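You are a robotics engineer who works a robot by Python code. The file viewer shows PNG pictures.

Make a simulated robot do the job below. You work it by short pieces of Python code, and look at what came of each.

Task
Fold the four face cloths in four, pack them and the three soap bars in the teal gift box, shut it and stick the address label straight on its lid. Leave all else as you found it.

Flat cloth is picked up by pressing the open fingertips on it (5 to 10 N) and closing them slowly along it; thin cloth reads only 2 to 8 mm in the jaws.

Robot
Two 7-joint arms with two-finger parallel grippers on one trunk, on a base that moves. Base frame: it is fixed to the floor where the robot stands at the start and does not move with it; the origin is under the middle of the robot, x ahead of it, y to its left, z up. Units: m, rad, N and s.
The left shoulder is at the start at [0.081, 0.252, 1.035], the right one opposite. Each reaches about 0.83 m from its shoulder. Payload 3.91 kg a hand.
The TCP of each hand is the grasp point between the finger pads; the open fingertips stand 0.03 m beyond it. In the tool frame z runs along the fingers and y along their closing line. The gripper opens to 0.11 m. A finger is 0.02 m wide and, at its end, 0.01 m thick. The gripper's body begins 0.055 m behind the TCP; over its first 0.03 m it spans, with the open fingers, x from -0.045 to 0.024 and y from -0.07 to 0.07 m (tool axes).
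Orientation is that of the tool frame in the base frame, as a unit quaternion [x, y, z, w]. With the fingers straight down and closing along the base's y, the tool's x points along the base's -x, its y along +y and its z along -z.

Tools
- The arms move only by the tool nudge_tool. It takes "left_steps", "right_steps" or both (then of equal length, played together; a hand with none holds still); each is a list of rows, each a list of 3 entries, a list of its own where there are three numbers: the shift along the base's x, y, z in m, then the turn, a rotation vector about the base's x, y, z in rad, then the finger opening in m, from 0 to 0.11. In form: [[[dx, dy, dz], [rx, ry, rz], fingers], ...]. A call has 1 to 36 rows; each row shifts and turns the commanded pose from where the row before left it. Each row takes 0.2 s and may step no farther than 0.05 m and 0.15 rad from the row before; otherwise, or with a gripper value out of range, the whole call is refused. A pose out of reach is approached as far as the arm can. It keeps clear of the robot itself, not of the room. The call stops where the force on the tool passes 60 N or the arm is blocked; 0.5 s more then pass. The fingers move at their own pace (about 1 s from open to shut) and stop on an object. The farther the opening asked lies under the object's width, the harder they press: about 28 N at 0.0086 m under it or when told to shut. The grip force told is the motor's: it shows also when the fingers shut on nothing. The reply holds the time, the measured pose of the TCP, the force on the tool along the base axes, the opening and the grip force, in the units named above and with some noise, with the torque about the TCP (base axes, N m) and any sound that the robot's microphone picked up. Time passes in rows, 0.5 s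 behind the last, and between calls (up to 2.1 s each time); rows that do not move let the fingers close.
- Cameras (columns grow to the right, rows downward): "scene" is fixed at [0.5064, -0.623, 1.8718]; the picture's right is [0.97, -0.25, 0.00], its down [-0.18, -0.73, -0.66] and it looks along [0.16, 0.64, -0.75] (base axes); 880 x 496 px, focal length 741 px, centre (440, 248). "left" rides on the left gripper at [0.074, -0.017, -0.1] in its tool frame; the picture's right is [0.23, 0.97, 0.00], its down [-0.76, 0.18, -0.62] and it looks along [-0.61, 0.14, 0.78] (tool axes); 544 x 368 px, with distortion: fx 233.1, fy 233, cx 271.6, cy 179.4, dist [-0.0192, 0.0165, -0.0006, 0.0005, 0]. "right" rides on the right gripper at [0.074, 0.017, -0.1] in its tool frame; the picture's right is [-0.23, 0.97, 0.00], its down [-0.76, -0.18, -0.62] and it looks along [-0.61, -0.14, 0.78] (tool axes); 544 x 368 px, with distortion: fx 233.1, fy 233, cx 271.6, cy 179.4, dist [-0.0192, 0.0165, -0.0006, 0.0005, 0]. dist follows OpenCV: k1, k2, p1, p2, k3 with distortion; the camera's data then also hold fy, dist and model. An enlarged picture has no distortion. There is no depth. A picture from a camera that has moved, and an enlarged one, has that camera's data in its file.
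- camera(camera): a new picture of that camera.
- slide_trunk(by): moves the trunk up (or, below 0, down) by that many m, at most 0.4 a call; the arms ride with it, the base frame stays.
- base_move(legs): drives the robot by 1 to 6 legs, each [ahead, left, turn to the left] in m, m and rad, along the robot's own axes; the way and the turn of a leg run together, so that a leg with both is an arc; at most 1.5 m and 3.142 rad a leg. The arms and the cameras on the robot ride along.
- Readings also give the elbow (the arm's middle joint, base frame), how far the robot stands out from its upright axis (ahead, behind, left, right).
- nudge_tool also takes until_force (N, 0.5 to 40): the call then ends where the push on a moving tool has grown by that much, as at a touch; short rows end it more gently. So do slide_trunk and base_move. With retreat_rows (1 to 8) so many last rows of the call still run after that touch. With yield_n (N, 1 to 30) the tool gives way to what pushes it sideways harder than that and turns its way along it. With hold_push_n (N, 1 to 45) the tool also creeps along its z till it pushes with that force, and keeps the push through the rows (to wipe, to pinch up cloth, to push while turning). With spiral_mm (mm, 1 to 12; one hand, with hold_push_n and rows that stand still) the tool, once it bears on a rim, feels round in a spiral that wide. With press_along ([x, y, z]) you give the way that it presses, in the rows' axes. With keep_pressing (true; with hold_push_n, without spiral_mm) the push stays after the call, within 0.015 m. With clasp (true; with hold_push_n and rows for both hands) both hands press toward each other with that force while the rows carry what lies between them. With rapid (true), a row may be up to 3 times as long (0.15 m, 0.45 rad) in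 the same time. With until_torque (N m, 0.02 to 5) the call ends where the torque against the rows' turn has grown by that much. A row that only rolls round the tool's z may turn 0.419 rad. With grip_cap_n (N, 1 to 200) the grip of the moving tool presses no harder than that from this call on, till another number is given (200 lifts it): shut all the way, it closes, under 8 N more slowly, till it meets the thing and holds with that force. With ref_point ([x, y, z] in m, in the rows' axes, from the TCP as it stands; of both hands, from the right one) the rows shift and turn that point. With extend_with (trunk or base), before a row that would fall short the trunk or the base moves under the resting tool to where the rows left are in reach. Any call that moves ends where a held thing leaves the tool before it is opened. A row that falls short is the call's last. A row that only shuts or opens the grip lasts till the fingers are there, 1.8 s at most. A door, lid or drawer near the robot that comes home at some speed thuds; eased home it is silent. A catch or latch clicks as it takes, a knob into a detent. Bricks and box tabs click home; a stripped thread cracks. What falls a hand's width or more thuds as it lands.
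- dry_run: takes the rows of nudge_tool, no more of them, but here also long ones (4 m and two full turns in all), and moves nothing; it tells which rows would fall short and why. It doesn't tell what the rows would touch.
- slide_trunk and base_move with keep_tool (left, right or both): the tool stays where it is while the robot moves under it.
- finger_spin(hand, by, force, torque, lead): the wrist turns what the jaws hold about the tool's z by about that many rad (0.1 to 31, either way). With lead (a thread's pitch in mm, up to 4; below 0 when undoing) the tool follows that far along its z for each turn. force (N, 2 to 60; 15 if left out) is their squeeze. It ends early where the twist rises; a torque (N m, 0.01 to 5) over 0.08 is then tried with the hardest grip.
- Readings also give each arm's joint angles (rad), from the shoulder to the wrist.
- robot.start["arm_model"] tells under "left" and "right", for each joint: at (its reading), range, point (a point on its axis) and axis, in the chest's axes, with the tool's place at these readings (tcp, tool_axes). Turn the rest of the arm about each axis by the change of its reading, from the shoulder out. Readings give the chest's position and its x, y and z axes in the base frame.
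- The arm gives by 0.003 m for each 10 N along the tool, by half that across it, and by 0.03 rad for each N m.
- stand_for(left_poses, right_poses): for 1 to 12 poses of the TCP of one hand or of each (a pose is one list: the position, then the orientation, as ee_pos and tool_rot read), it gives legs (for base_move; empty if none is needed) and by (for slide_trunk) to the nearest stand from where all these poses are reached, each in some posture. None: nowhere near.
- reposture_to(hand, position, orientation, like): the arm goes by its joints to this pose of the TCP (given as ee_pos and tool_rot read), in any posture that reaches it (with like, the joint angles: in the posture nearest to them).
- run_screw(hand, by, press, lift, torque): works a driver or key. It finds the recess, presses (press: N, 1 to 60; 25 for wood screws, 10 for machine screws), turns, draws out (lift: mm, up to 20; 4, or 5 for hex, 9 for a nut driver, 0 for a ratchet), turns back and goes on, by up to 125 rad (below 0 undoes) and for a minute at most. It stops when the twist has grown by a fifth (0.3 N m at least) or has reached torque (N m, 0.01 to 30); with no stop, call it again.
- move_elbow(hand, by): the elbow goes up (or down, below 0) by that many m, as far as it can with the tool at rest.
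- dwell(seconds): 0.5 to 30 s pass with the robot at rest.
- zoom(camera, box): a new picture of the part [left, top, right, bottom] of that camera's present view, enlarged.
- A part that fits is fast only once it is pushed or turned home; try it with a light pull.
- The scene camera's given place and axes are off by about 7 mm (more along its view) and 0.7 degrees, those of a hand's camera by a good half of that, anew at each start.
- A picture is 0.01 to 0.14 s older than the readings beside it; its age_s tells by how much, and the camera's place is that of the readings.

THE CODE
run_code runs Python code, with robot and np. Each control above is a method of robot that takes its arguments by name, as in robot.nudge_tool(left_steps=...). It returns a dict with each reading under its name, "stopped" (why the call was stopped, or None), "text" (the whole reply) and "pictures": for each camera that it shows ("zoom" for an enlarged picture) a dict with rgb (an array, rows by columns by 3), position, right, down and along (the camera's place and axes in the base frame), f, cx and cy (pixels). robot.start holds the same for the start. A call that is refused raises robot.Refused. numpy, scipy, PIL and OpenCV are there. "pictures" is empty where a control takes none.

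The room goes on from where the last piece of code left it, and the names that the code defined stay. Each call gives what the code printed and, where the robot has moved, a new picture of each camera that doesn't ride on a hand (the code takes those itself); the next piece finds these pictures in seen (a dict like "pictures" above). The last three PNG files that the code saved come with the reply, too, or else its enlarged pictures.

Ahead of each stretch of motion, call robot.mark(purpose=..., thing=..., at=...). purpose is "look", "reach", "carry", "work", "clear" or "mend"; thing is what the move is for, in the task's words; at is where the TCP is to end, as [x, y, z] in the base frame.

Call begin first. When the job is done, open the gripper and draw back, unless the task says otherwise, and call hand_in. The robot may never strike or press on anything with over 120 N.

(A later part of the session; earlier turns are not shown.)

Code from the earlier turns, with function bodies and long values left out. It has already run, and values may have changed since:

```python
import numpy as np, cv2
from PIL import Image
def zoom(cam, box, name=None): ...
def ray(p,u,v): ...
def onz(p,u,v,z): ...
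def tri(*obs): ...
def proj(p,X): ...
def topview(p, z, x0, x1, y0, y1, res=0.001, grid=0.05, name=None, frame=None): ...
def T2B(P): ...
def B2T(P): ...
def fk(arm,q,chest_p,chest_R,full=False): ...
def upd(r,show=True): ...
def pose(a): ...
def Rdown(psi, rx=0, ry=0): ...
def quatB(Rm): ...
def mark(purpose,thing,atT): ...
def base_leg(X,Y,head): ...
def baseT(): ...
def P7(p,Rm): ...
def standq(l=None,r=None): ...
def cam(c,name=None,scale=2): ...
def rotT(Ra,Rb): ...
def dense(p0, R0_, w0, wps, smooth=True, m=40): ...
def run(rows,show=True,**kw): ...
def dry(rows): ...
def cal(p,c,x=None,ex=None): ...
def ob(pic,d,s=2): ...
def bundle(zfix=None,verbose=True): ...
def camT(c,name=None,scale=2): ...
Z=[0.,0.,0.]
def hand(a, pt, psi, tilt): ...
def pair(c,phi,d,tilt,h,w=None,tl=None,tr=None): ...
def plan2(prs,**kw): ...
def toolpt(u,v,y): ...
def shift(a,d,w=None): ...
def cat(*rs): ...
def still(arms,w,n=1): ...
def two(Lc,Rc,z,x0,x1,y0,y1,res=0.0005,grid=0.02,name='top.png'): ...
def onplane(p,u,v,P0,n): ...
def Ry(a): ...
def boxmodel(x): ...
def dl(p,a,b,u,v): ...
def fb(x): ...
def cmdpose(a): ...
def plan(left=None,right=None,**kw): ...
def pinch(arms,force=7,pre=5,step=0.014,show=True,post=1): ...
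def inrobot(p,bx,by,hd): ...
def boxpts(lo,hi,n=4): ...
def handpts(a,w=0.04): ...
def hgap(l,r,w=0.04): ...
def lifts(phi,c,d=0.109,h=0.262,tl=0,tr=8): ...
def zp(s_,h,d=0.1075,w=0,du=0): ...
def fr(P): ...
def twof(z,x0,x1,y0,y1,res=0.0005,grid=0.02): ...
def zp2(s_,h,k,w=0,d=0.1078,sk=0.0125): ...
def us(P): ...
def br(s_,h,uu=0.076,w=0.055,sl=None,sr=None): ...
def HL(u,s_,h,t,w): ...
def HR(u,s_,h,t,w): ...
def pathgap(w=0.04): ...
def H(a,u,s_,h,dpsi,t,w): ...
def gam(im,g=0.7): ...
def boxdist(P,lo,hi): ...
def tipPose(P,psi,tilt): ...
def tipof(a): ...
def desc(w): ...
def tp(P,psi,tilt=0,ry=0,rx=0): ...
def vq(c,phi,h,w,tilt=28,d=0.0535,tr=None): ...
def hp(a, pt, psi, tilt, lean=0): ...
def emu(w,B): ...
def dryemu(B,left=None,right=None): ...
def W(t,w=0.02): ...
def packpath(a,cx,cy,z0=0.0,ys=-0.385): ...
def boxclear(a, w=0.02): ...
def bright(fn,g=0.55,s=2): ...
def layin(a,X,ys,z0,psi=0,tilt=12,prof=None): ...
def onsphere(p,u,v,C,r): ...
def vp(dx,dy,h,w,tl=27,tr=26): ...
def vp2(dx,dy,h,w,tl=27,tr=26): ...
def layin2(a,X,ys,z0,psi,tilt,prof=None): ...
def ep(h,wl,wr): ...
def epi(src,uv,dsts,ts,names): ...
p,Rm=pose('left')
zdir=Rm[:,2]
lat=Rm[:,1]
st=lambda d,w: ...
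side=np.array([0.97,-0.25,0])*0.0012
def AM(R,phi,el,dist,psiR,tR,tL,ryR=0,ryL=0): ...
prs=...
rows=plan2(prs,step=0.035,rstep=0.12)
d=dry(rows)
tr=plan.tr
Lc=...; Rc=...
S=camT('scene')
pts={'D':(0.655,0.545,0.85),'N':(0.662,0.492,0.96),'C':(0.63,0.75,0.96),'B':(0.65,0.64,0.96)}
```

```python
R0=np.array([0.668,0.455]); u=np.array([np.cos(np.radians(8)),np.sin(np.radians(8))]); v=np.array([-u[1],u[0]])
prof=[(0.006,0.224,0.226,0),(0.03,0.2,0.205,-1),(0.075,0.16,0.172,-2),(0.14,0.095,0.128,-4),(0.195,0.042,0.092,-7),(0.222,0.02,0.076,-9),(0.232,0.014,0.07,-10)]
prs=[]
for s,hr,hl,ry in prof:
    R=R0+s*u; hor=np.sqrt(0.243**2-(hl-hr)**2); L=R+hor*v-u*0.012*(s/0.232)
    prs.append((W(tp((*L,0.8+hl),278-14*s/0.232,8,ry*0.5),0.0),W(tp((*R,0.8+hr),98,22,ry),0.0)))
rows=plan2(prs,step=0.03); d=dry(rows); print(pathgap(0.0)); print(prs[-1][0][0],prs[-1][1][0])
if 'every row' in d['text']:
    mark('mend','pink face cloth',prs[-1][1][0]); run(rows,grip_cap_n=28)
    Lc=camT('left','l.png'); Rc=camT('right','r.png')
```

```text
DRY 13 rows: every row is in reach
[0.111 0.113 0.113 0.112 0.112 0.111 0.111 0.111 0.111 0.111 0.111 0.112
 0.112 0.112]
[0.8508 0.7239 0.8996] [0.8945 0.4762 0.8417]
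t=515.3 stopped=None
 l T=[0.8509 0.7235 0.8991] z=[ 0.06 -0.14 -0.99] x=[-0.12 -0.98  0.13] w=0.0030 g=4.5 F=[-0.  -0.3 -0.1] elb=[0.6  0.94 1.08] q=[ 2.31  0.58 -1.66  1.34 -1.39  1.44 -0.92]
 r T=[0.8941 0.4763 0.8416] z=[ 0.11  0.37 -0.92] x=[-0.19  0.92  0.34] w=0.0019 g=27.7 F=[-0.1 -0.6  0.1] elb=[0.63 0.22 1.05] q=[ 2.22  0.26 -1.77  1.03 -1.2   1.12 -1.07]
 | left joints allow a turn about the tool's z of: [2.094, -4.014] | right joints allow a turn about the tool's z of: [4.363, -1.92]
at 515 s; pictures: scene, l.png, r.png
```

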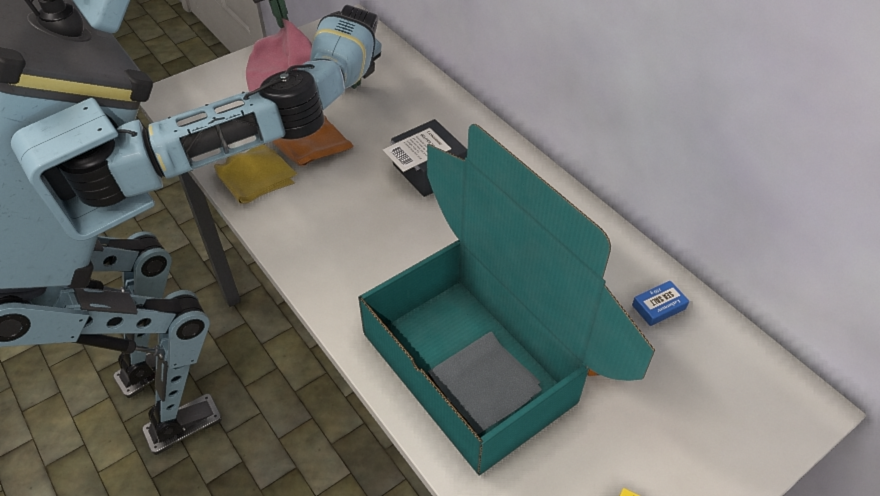

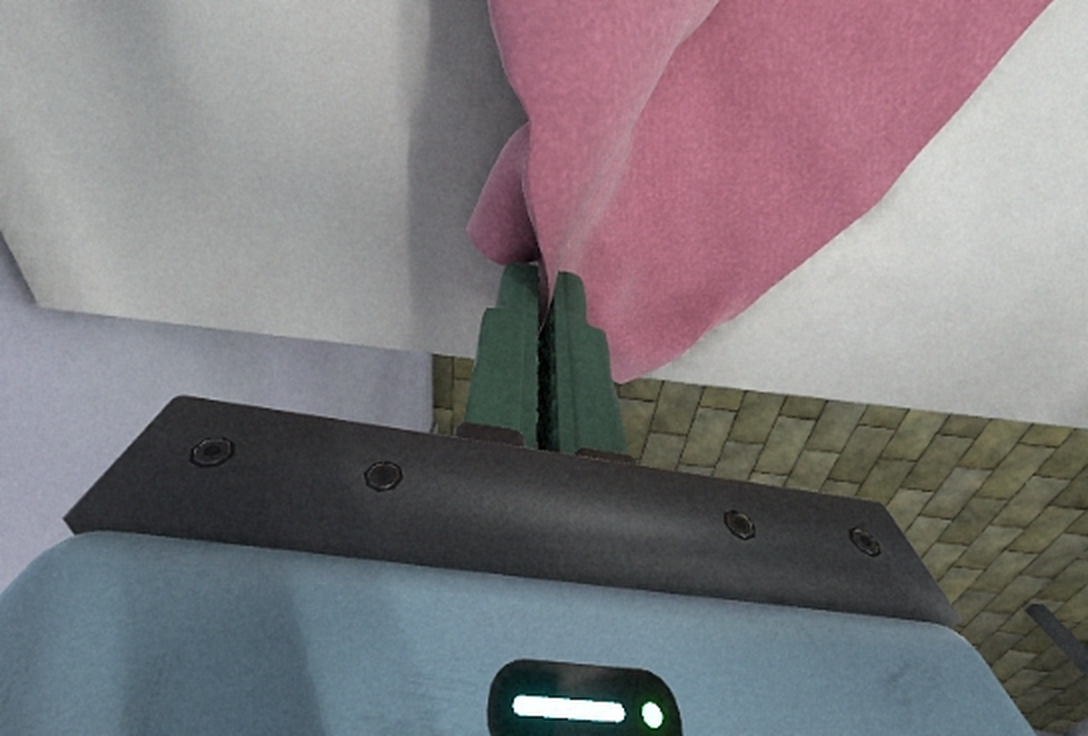

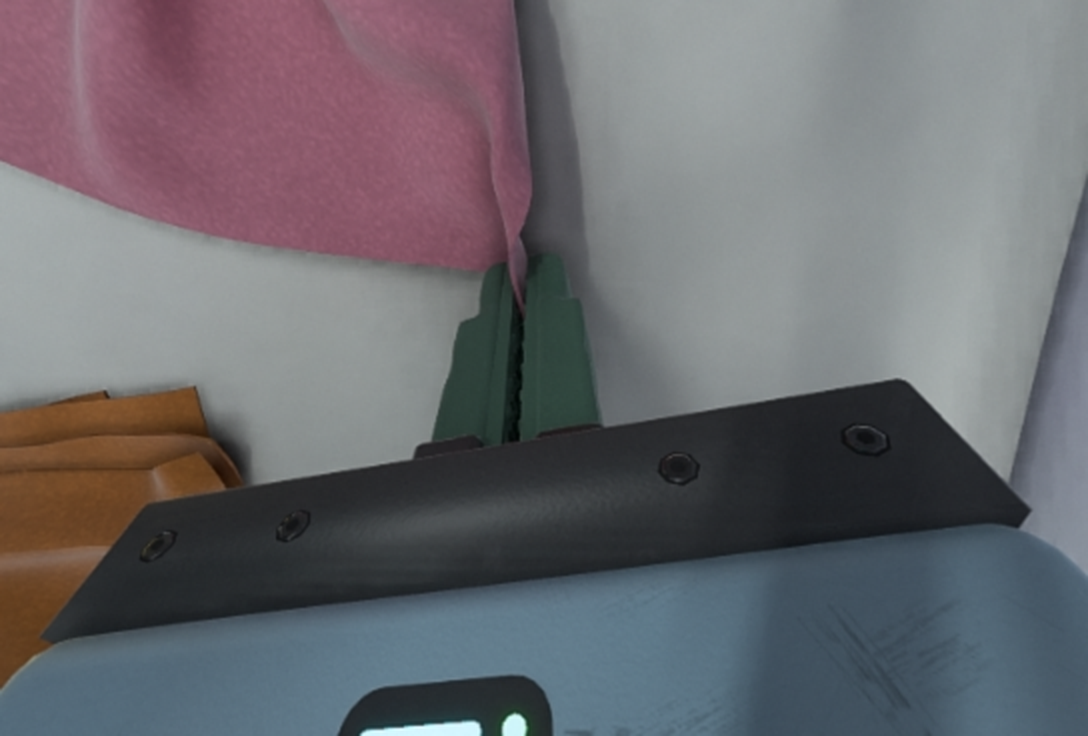

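```python
for uv in ((0,160),(110,200),(230,240),(350,255),(480,272)): print(uv,onz(Rc,uv[0]/2,uv[1]/2,0.804))
print(tipof('right'))
a=run(still(['right'],0.03,2),show=False) if False else None
w1=tp((0.903,0.485,0.816),98,22,-10); w2=tp((0.905,0.482,0.85),94,18,-8); w3=tp((0.85,0.50,0.885),80,8,-2); w4=hand('right',[0.80,0.52,0.085],70,3)
rows=cat(still(['right'],0.028,2),plan(right=[W(w2,0.034),W(w3,0.04),W(w4,0.04)],step=0.03))
rows['right_steps']=[[r[0],r[1],max(r[2],0.028)] for r in rows['right_steps']]
d=dry(rows); print(pathgap(0.04))
if 'every row' in d['text']:
    mark('reach','pink face cloth',w4[0]); run(rows)
    Lc=camT('left','l.png'); Rc=camT('right','r.png')
    topview(Rc,0.804,0.62,0.96,0.42,0.68,res=0.0004,grid=0.02,name='top.png')
```

```text
(0, 160) [0.7512 0.5334 0.804 ]
(110, 200) [0.7755 0.5216 0.804 ]
(230, 240) [0.8062 0.5079 0.804 ]
(350, 255) [0.8416 0.5006 0.804 ]
(480, 272) [0.8823 0.492  0.804 ]
[0.8973 0.4873 0.8139]
DRY 9 rows: every row is in reach
[0.111 0.106 0.098 0.083 0.066 0.049 0.033 0.023]
t=518.0 stopped=None
 l T=[0.8512 0.7234 0.8989] z=[ 0.06 -0.14 -0.99] x=[-0.12 -0.98  0.13] w=0.0030 g=4.3 F=[ 0.2 -0.2  0.2] elb=[0.6  0.94 1.08] q=[ 2.31  0.58 -1.66  1.34 -1.39  1.44 -0.92]
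 r T=[0.8008 0.5221 0.9162] z=[ 0.02  0.04 -1.  ] x=[0.34 0.94 0.05] w=0.0405 g=0.1 F=[ 0.  -0.2  0.2] elb=[0.62 0.26 1.14] q=[ 2.51  0.13 -1.91  1.26 -1.15  1.37 -0.18]
 | right joints allow a turn about the tool's z of: [3.491, -2.793]
at 518 s; pictures: scene, l.png, r.png, top.png
```

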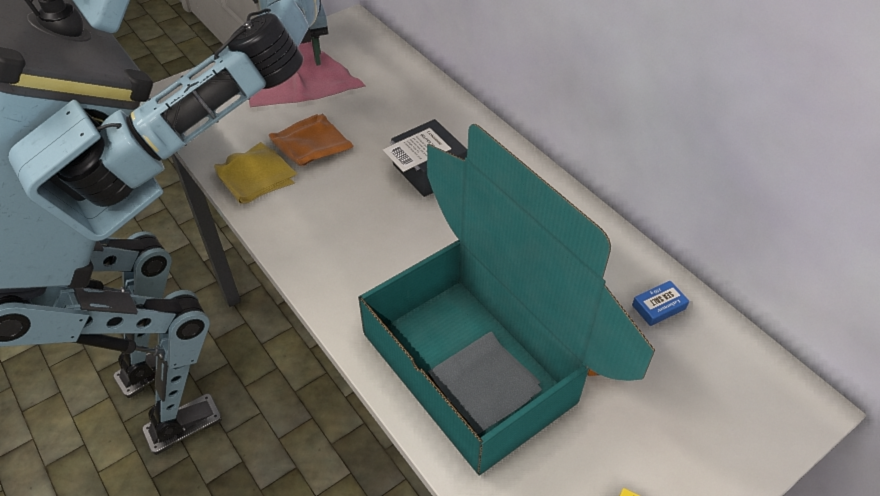

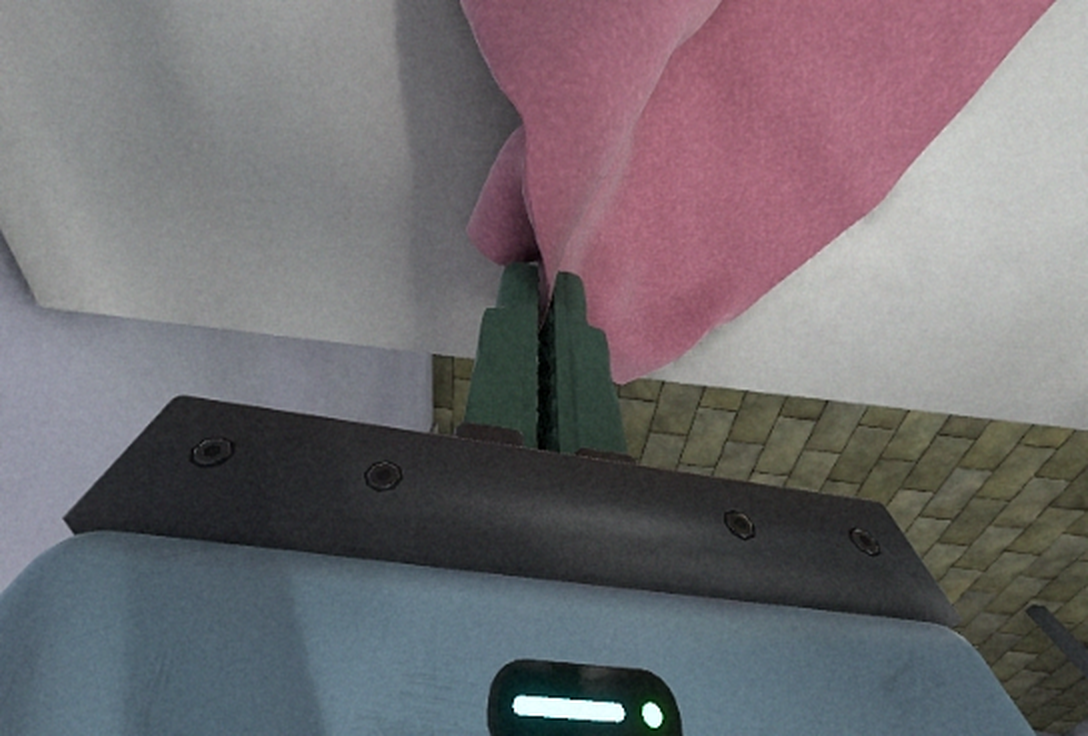

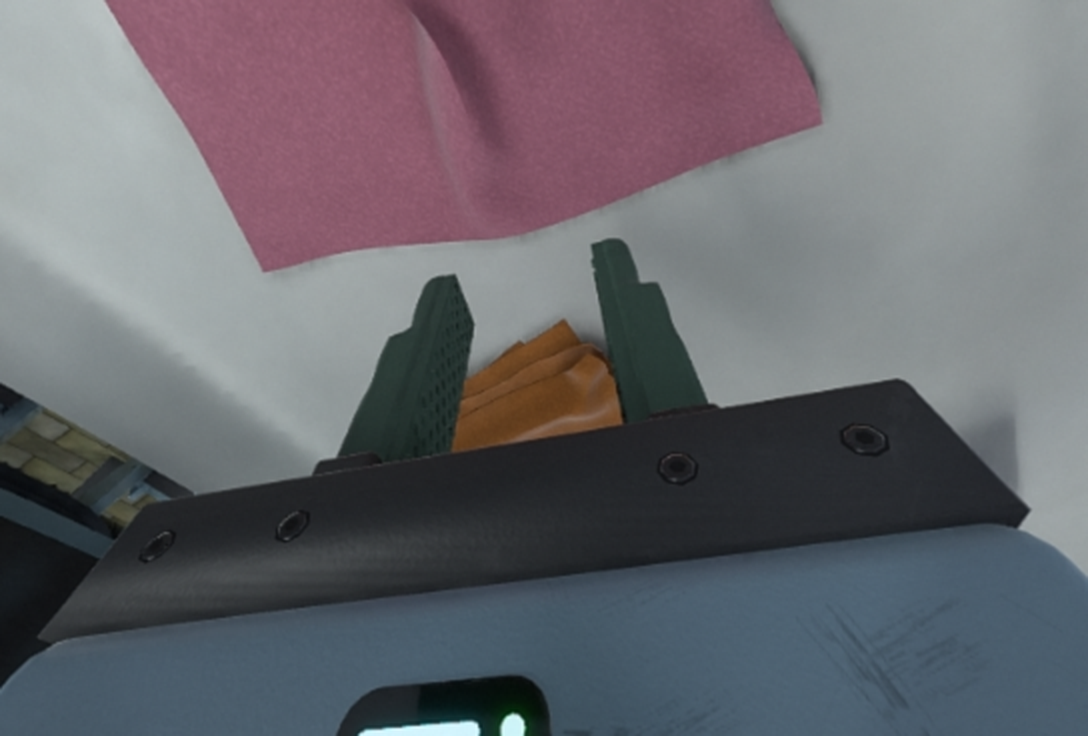

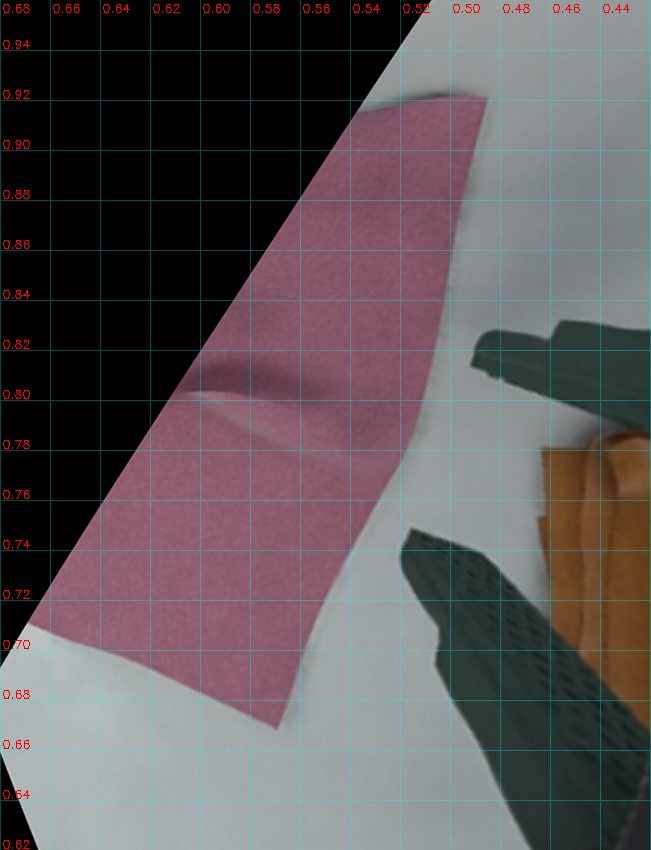

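```python
A=onz(Rc,822/2,124/2,0.803); D=onz(Rc,263/2,272/2,0.803); print(A,D,np.linalg.norm(A-D),(A+D)/2)
S=camT('scene'); print(onz(S,365,86,0.803),onz(S,250,106,0.803))
C=onz(Lc,622/2,384/2,0.803); print('C',C,np.linalg.norm(C-D),np.linalg.norm(C-tipof('left')),tipof('left'))
zl=cal(zoom('left',[220,90,400,212],'zl.png'),'left'); bright('zl.png',0.6,2)
topview(Lc,0.804,0.66,0.96,0.58,0.84,res=0.0004,grid=0.02,name='top.png');
```

```text
[0.9217 0.4841 0.803 ] [0.6677 0.5689 0.803 ] 0.2678201201693145 [0.7947 0.5265 0.803 ]
[0.9213 0.4808 0.803 ] [0.671  0.5729 0.803 ]
C [0.8032 0.7881 0.803 ] 0.2576425229536007 0.107921201889109 [0.8531 0.7191 0.8693]
at 518 s; pictures: zl.png, top.png
```

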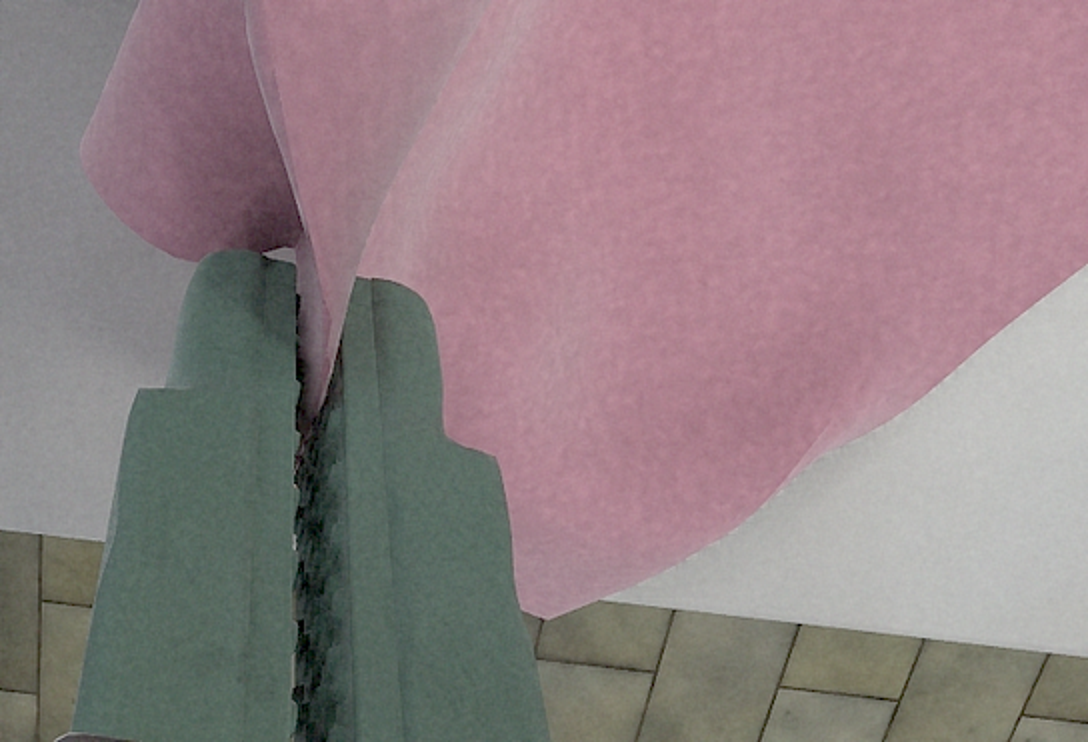

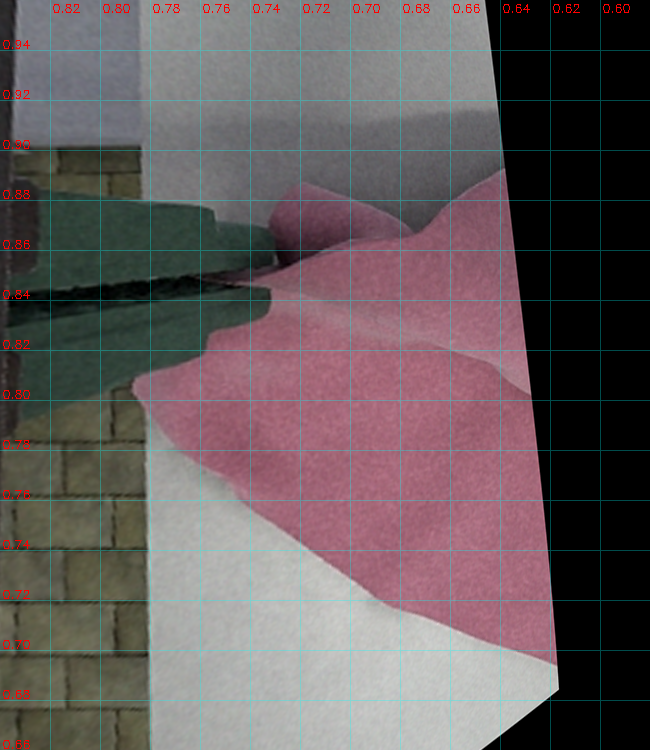

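```python
g=hand('right',[0.7965,0.5315,0.006],71,5)
rows=plan(right=[W(hand('right',[0.797,0.528,0.04],71,5),0.04),W(g,0.04)],step=0.03)
d=dry(rows); print(pathgap(0.04))
if 'every row' in d['text']:
    mark('reach','pink face cloth',g[0]); run(rows,show=False)
    mark('work','pink face cloth',g[0]); pinch(['right'],force=7)
    Rc=camT('right','r.png'); Lc=camT('left','l.png')
```

```text
DRY 4 rows: every row is in reach
[0.022 0.019 0.028 0.041 0.051]
t=522.5 stopped=None
 l T=[0.851  0.7234 0.8991] z=[ 0.06 -0.14 -0.99] x=[-0.12 -0.98  0.13] w=0.0030 g=4.3 F=[ 0.2 -0.4  0.1] elb=[0.6  0.94 1.08] q=[ 2.31  0.58 -1.66  1.34 -1.39  1.44 -0.92]
 r T=[0.7972 0.5337 0.8308] z=[ 0.03  0.09 -1.  ] x=[0.33 0.94 0.09] w=0.0022 g=27.9 F=[-0.9 -0.7  6.4] elb=[0.63 0.27 1.09] q=[ 2.37  0.12 -1.95  1.3  -1.25  1.21 -0.15]
 | right joints allow a turn about the tool's z of: [3.491, -2.793]
at 523 s; pictures: scene, r.png, l.png
```

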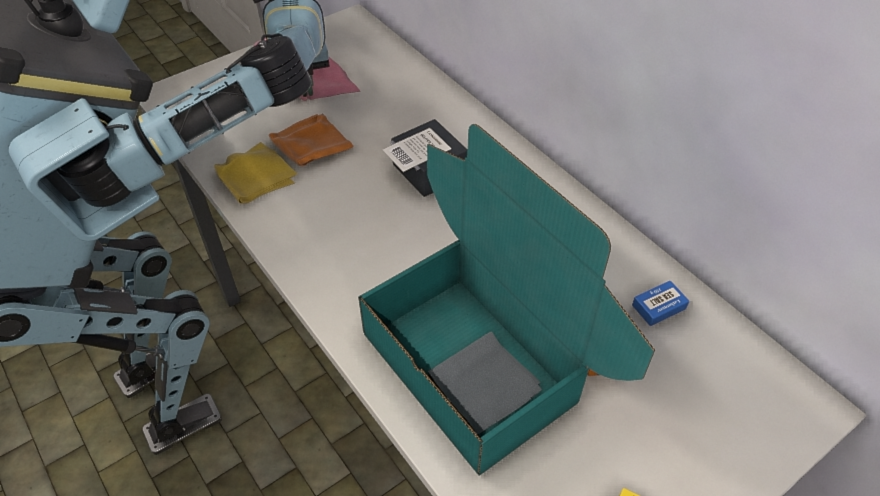

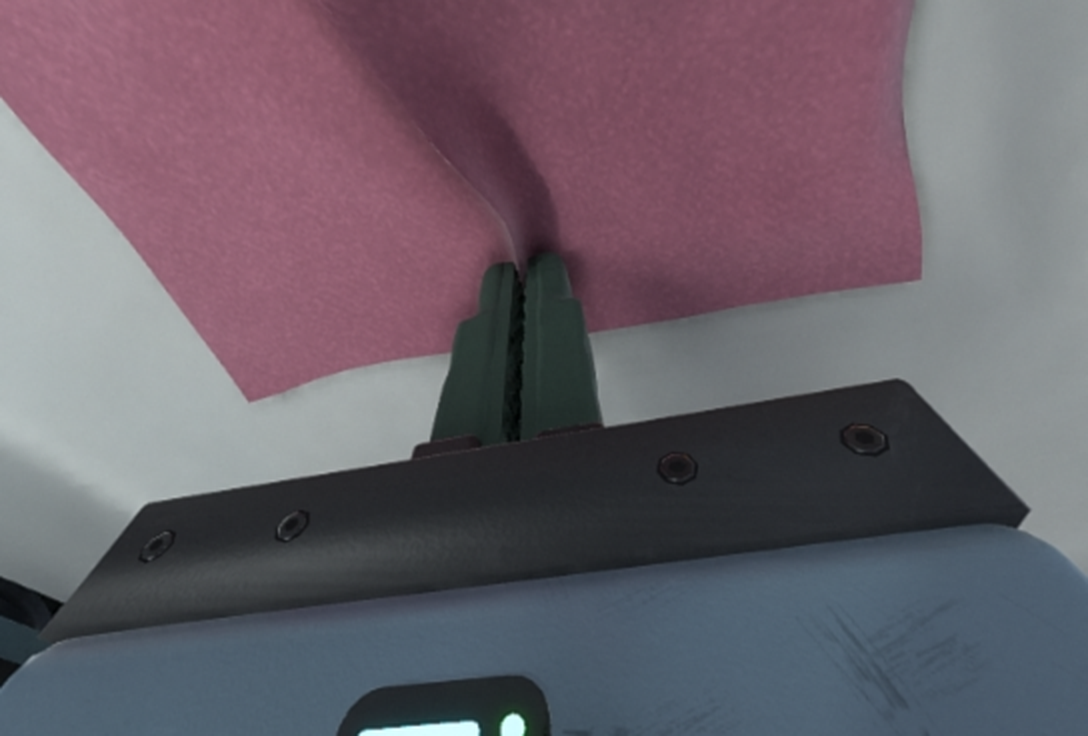

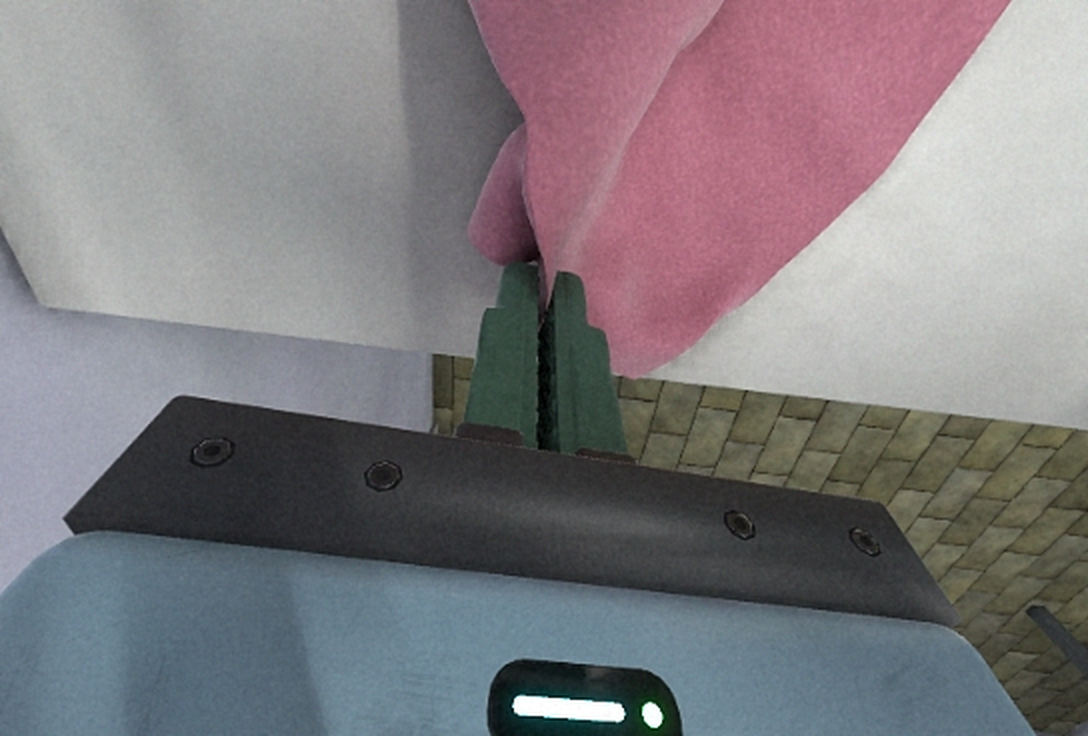

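```python
G=tipof('right'); A=onz(Rc,921/2,279/2,0.803); D=onz(Rc,249/2,402/2,0.803); print(np.linalg.norm((A-G)[:2]),np.linalg.norm((D-G)[:2]))
def lp(L,R,pl,pr,tl=6,tr=4): return W(tp(L,pl,tl),0.0),W(tp(R,pr,tr),0.0)
prs=[lp((0.85,0.735,0.895),(0.794,0.530,0.83),260,73,8,5),lp((0.815,0.747,0.945),(0.77,0.527,0.915),260,78,7,5),lp((0.73,0.75,0.968),(0.715,0.524,0.958),266,86),lp((0.64,0.748,0.962),(0.64,0.520,0.955),270,90)]
rows=plan2(prs,step=0.03); d=dry(rows); print(pathgap(0.0))
tr=plan.tr; print(np.round([np.linalg.norm((tr['left'][0][i]+tr['left'][1][i]@[0,0,0.03])-(tr['right'][0][i]+tr['right'][1][i]@[0,0,0.03])) for i in range(len(tr['left'][0]))],3))
if 'every row' in d['text']:
    mark('work','pink face cloth',prs[-1][1][0]); run(rows)
    Lc=camT('left','l.png'); Rc=camT('right','r.png'); zs=cal(zoom('scene',[150,0,380,130],'zs.png'),'scene'); bright('zs.png',0.55,1)
```

```text
0.11967523357313752 0.1158282926072291
DRY 11 rows: every row is in reach
[0.058 0.064 0.066 0.062 0.057 0.052 0.046 0.043 0.042 0.043 0.043 0.043]
[0.203 0.216 0.225 0.227 0.227 0.227 0.226 0.226 0.227 0.228 0.228 0.228]
t=525.2 stopped=None
 l T=[0.6403 0.7502 0.9921] z=[-0.   -0.11 -0.99] x=[-0.01 -0.99  0.11] w=0.0030 g=4.6 F=[ 0.4 -5.7 -0.1] elb=[0.5  1.04 1.12] q=[ 2.58  0.96 -1.59  2.12 -1.15  1.62 -0.39]
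 r T=[0.6395 0.5187 0.9843] z=[ 0.    0.08 -1.  ] x=[-0.01  1.    0.08] w=0.0022 g=27.7 F=[0.1 5.3 0.2] elb=[0.59 0.2  1.19] q=[ 2.65  0.33 -1.68  1.87 -1.11  1.41 -0.08]
 | left joints allow a turn about the tool's z of: [2.618, -3.491] | right joints allow a turn about the tool's z of: [3.142, -2.967]
at 526 s; pictures: scene, l.png, r.png, zs.png
```

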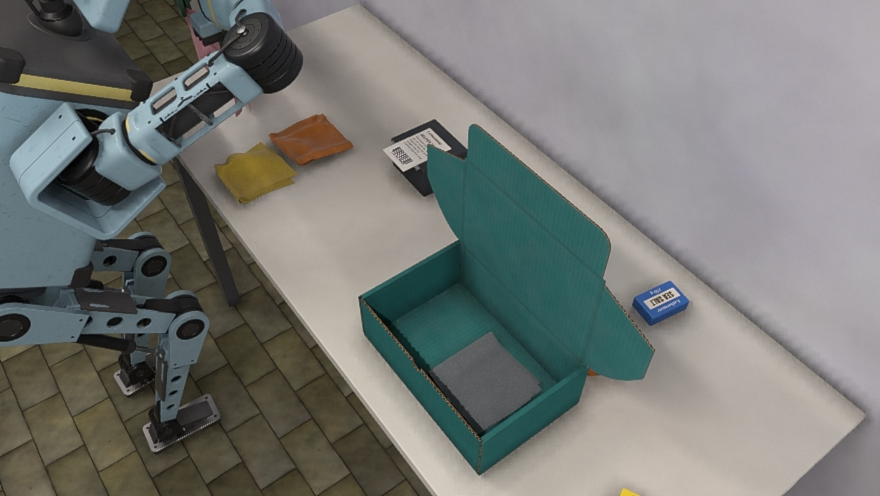

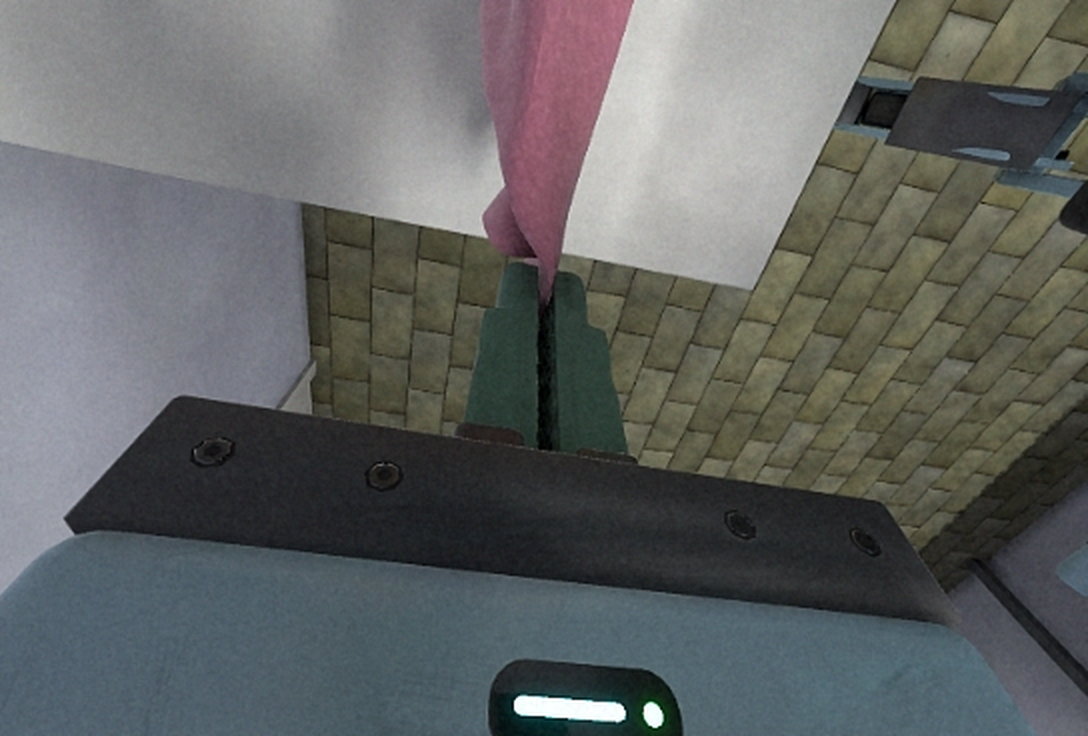

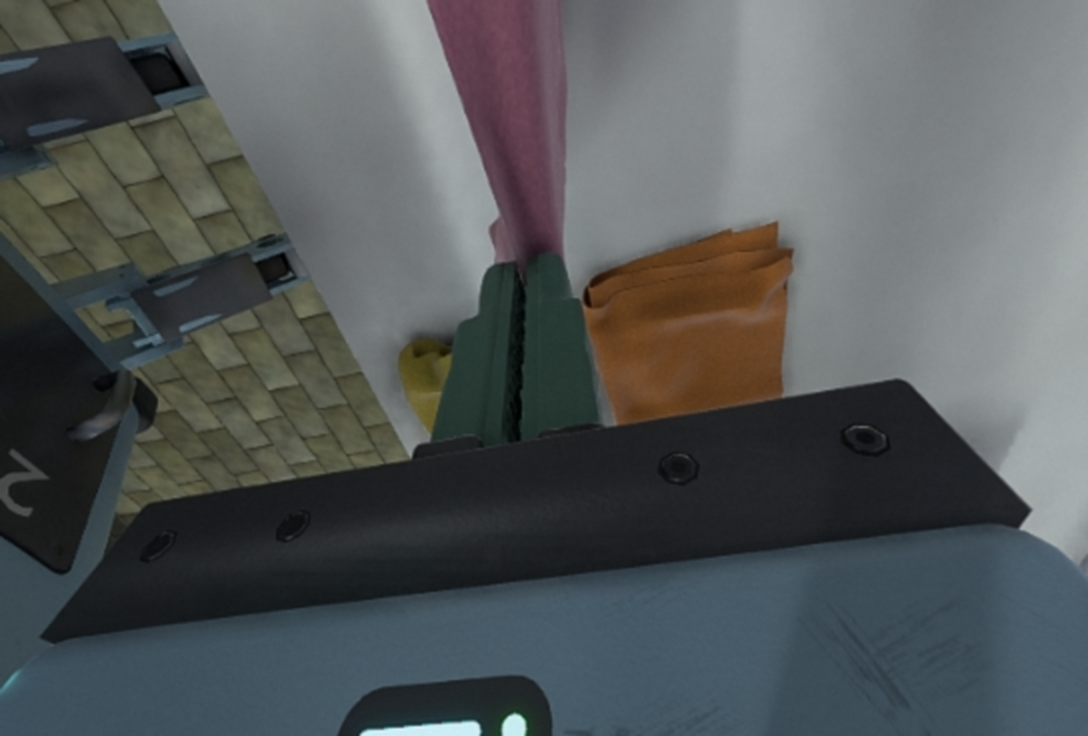

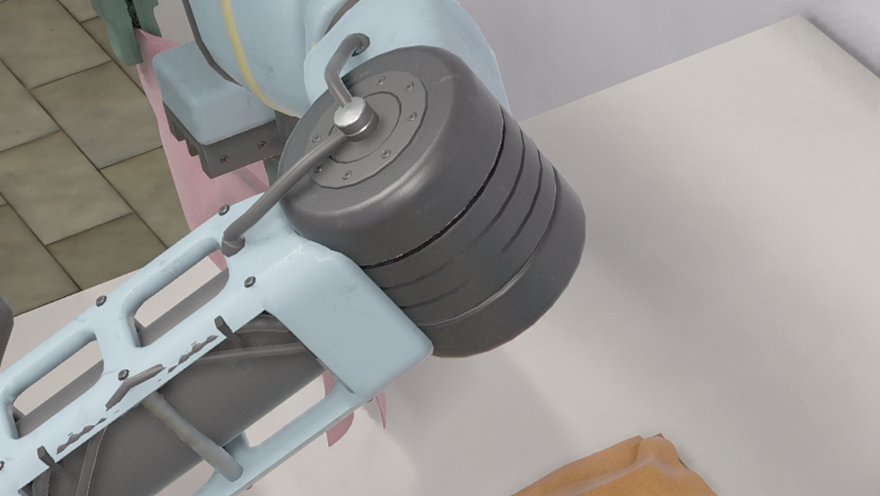

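```python
ims=[zoom('left',[205,40,345,160])['rgb'].astype(float) for i in range(5)]; zl=cal(zoom('left',[205,40,345,160]),'left')
Image.fromarray(np.mean(ims,0).astype(np.uint8)).save('zl.png'); bright('zl.png',0.6,2)
zs=cal(zoom('scene',[180,0,280,120],'zs.png'),'scene'); bright('zs.png',0.55,2)
for nm,P in {'B':(0.645,0.765,0.85),'Bin':(0.65,0.70,0.86)}.items(): print(nm,proj(zl,P)*2,proj(zs,P)*2)
```

```text
B [[439.4105 488.5205]] [[620.8028 431.2316]]
Bin [[488.2734  73.8467]] [[727.2523 505.8221]]
at 527 s; pictures: zl.png, zs.png
```

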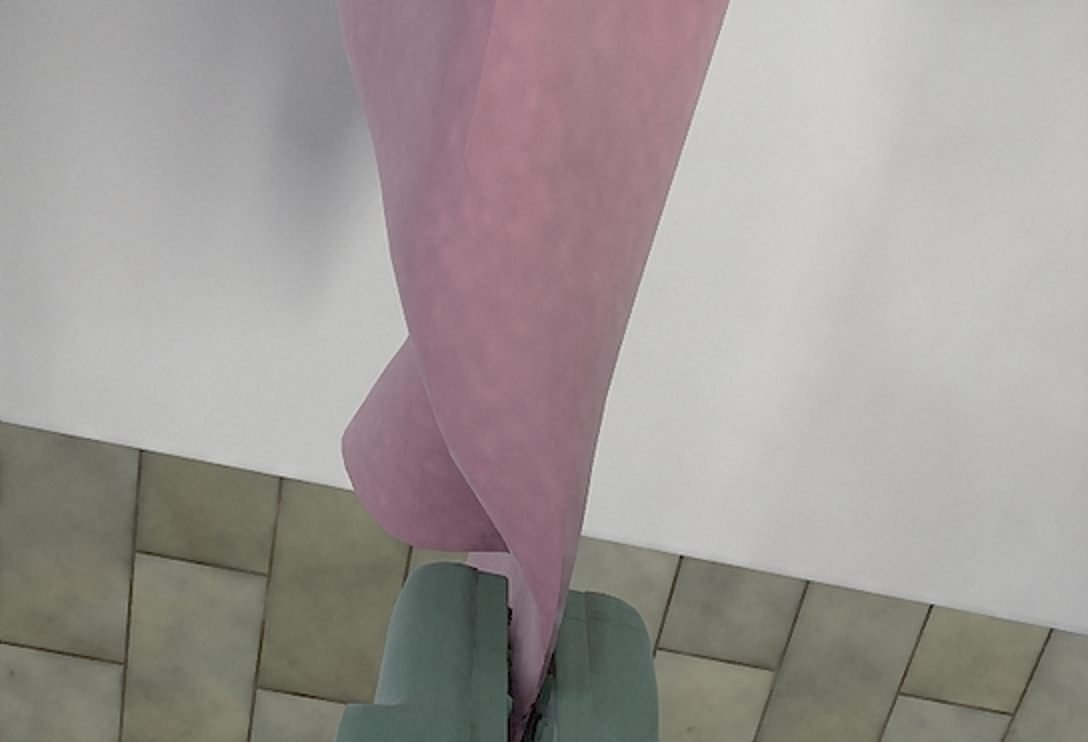

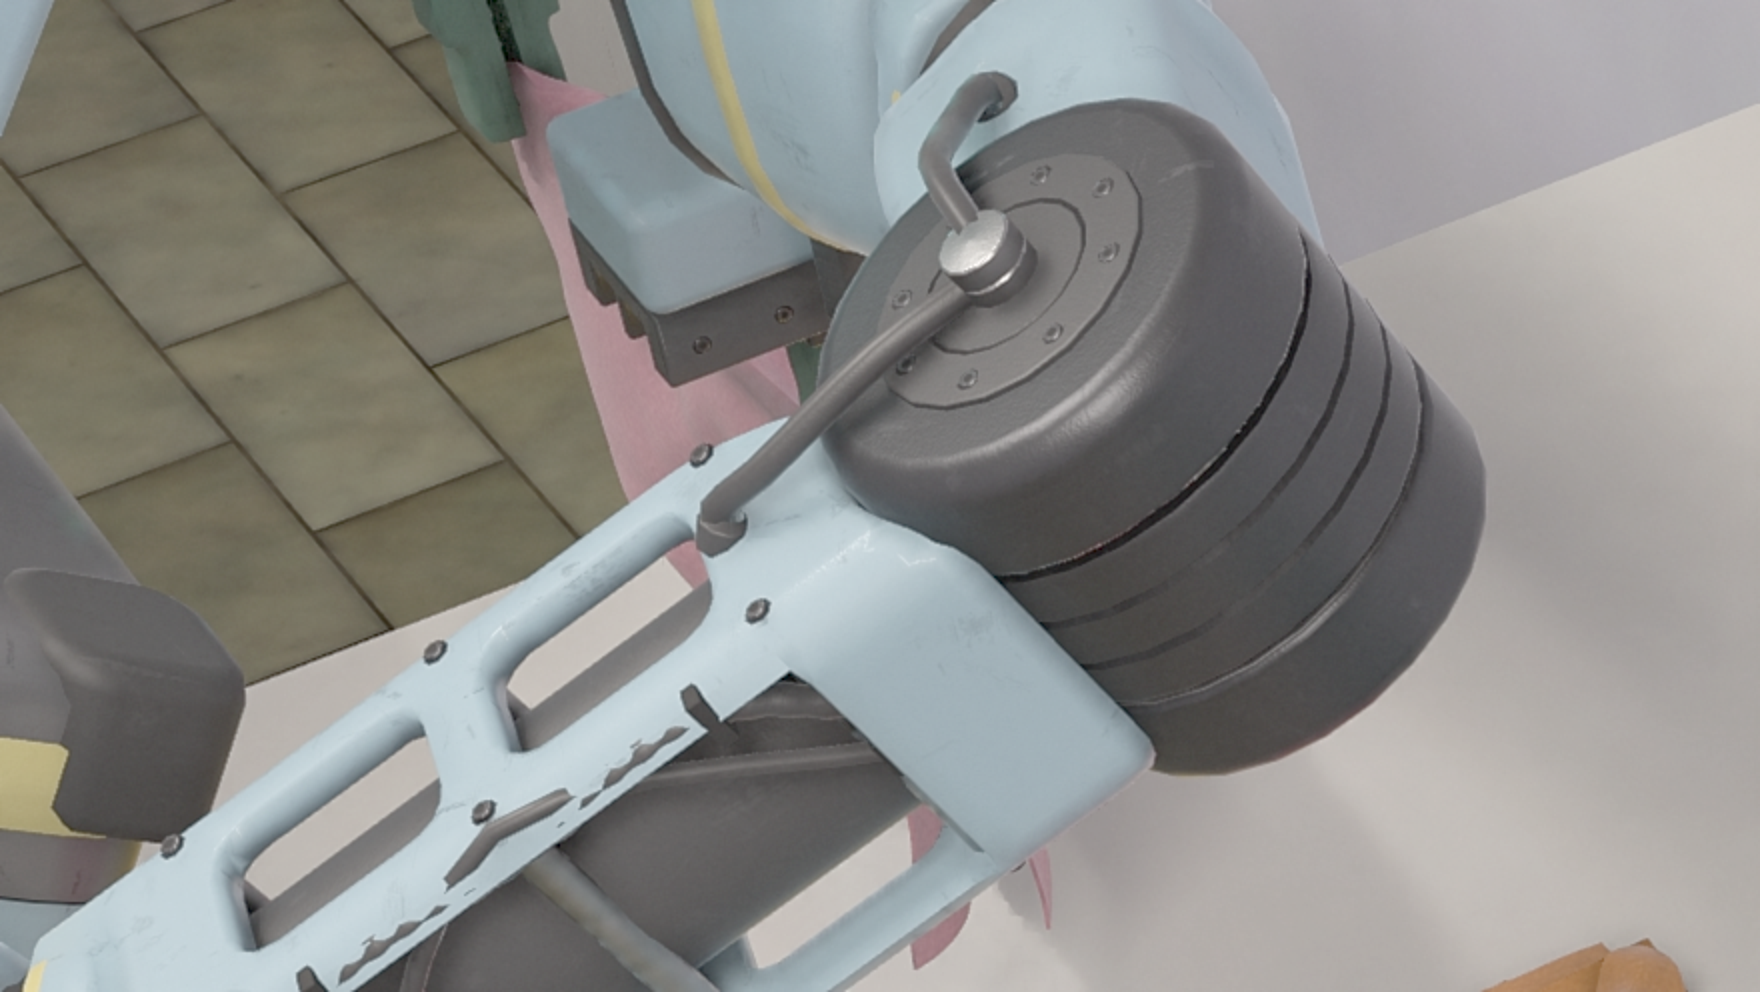

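```python
prs=[lp((0.634,0.7445,0.953),(0.634,0.521,0.947),244,90,0,7)]
rows=plan2(prs,step=0.02,rstep=0.11); d=dry(rows); print(pathgap(0.0))
if 'every row' in d['text']:
    mark('work','pink face cloth',prs[-1][1][0]); run(rows)
    Lc=camT('left','l.png')
    ims=[zoom('left',[205,40,345,160])['rgb'].astype(float) for i in range(5)]; zl=cal(zoom('left',[205,40,345,160]),'left')
    Image.fromarray(np.mean(ims,0).astype(np.uint8)).save('zl.png'); bright('zl.png',0.6,2)
```

```text
DRY 6 rows: every row is in reach
[0.044 0.042 0.041 0.038 0.034 0.032 0.033]
t=528.8 stopped=None
 l T=[0.6343 0.7435 0.9833] z=[ 0.    0.01 -1.  ] x=[-0.43 -0.9  -0.01] w=0.0030 g=4.7 F=[ 0.3 -2.9  0.3] elb=[0.52 1.03 1.13] q=[ 2.55  0.9  -1.58  2.14 -1.2   1.69 -0.74]
 r T=[0.6343 0.5172 0.9767] z=[-0.    0.12 -0.99] x=[0.   0.99 0.12] w=0.0022 g=27.9 F=[-0.3  2.6  0.1] elb=[0.59 0.19 1.18] q=[ 2.62  0.36 -1.68  1.92 -1.13  1.37 -0.06]
 | left joints allow a turn about the tool's z of: [2.269, -3.84] | right joints allow a turn about the tool's z of: [3.142, -2.967]
at 529 s; pictures: scene, l.png, zl.png
```

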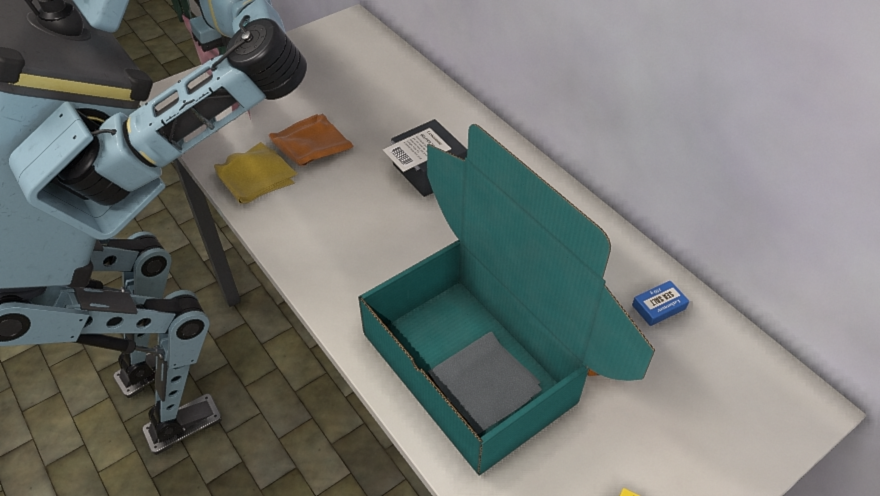

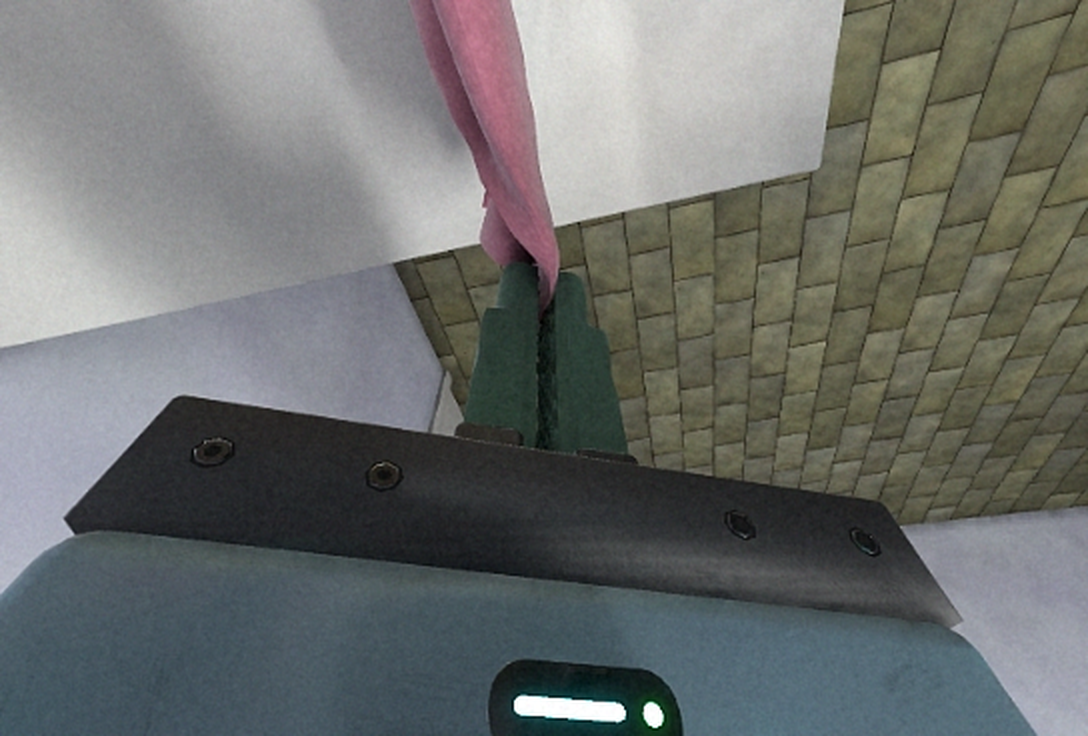

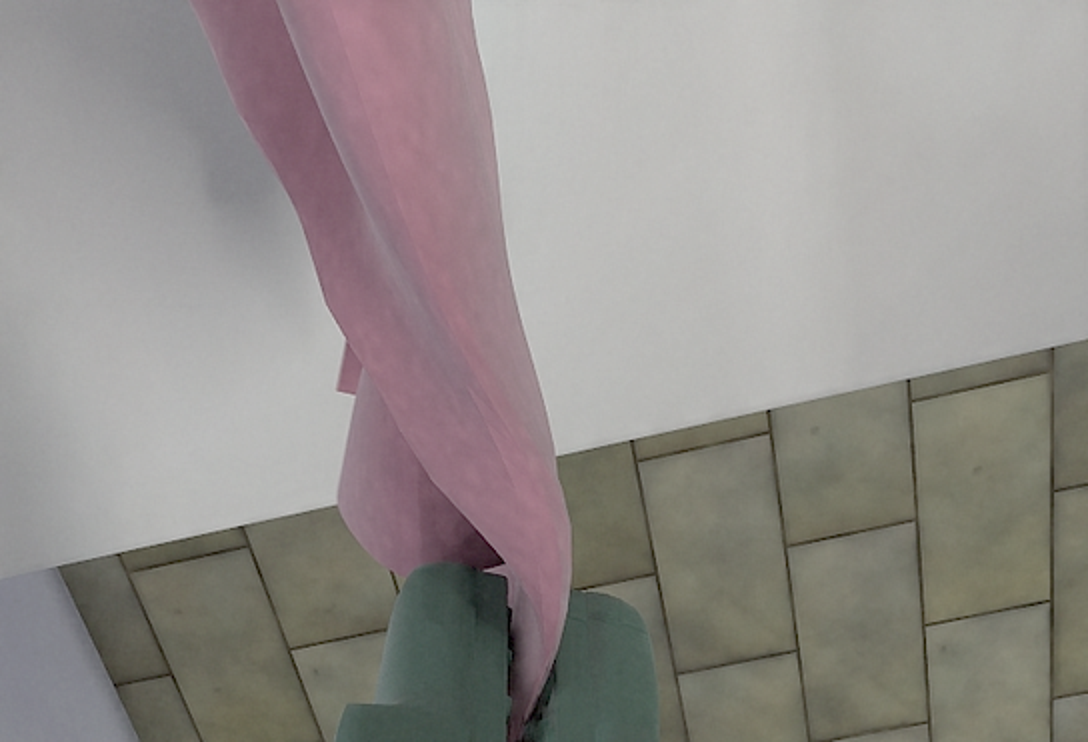

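```python
print(tipof('left'))
for nm,uv in {'corner':(338,392),'lobeL':(338,505),'lobeB':(398,575),'wedge':(484,570),'kink':(328,303)}.items():
    print(nm,[onz(zl,uv[0]/2,uv[1]/2,z) for z in (0.84,0.87,0.90,0.93)])
zs=cal(zoom('scene',[180,20,290,135],'zs.png'),'scene'); bright('zs.png',0.55,2)
Rc=camT('right'); zr=cal(zoom('right',[190,0,350,160],'zr.png'),'right'); bright('zr.png',0.6,2)
```

```text
[0.6344 0.7437 0.9533]
corner [array([0.6648, 0.7501, 0.84  ]), array([0.6586, 0.7402, 0.87  ]), array([0.6524, 0.7303, 0.9   ]), array([0.6461, 0.7204, 0.93  ])]
lobeL [array([0.6707, 0.7698, 0.84  ]), array([0.6638, 0.7575, 0.87  ]), array([0.6568, 0.7451, 0.9   ]), array([0.6499, 0.7328, 0.93  ])]
lobeB [array([0.6639, 0.7854, 0.84  ]), array([0.6578, 0.7711, 0.87  ]), array([0.6517, 0.7568, 0.9   ]), array([0.6456, 0.7426, 0.93  ])]
wedge [array([0.648 , 0.7878, 0.84  ]), array([0.6439, 0.7732, 0.87  ]), array([0.6398, 0.7586, 0.9   ]), array([0.6357, 0.7441, 0.93  ])]
kink [array([0.6621, 0.7355, 0.84  ]), array([0.6562, 0.7275, 0.87  ]), array([0.6503, 0.7194, 0.9   ]), array([0.6445, 0.7113, 0.93  ])]
at 530 s; pictures: zs.png, zr.png
```

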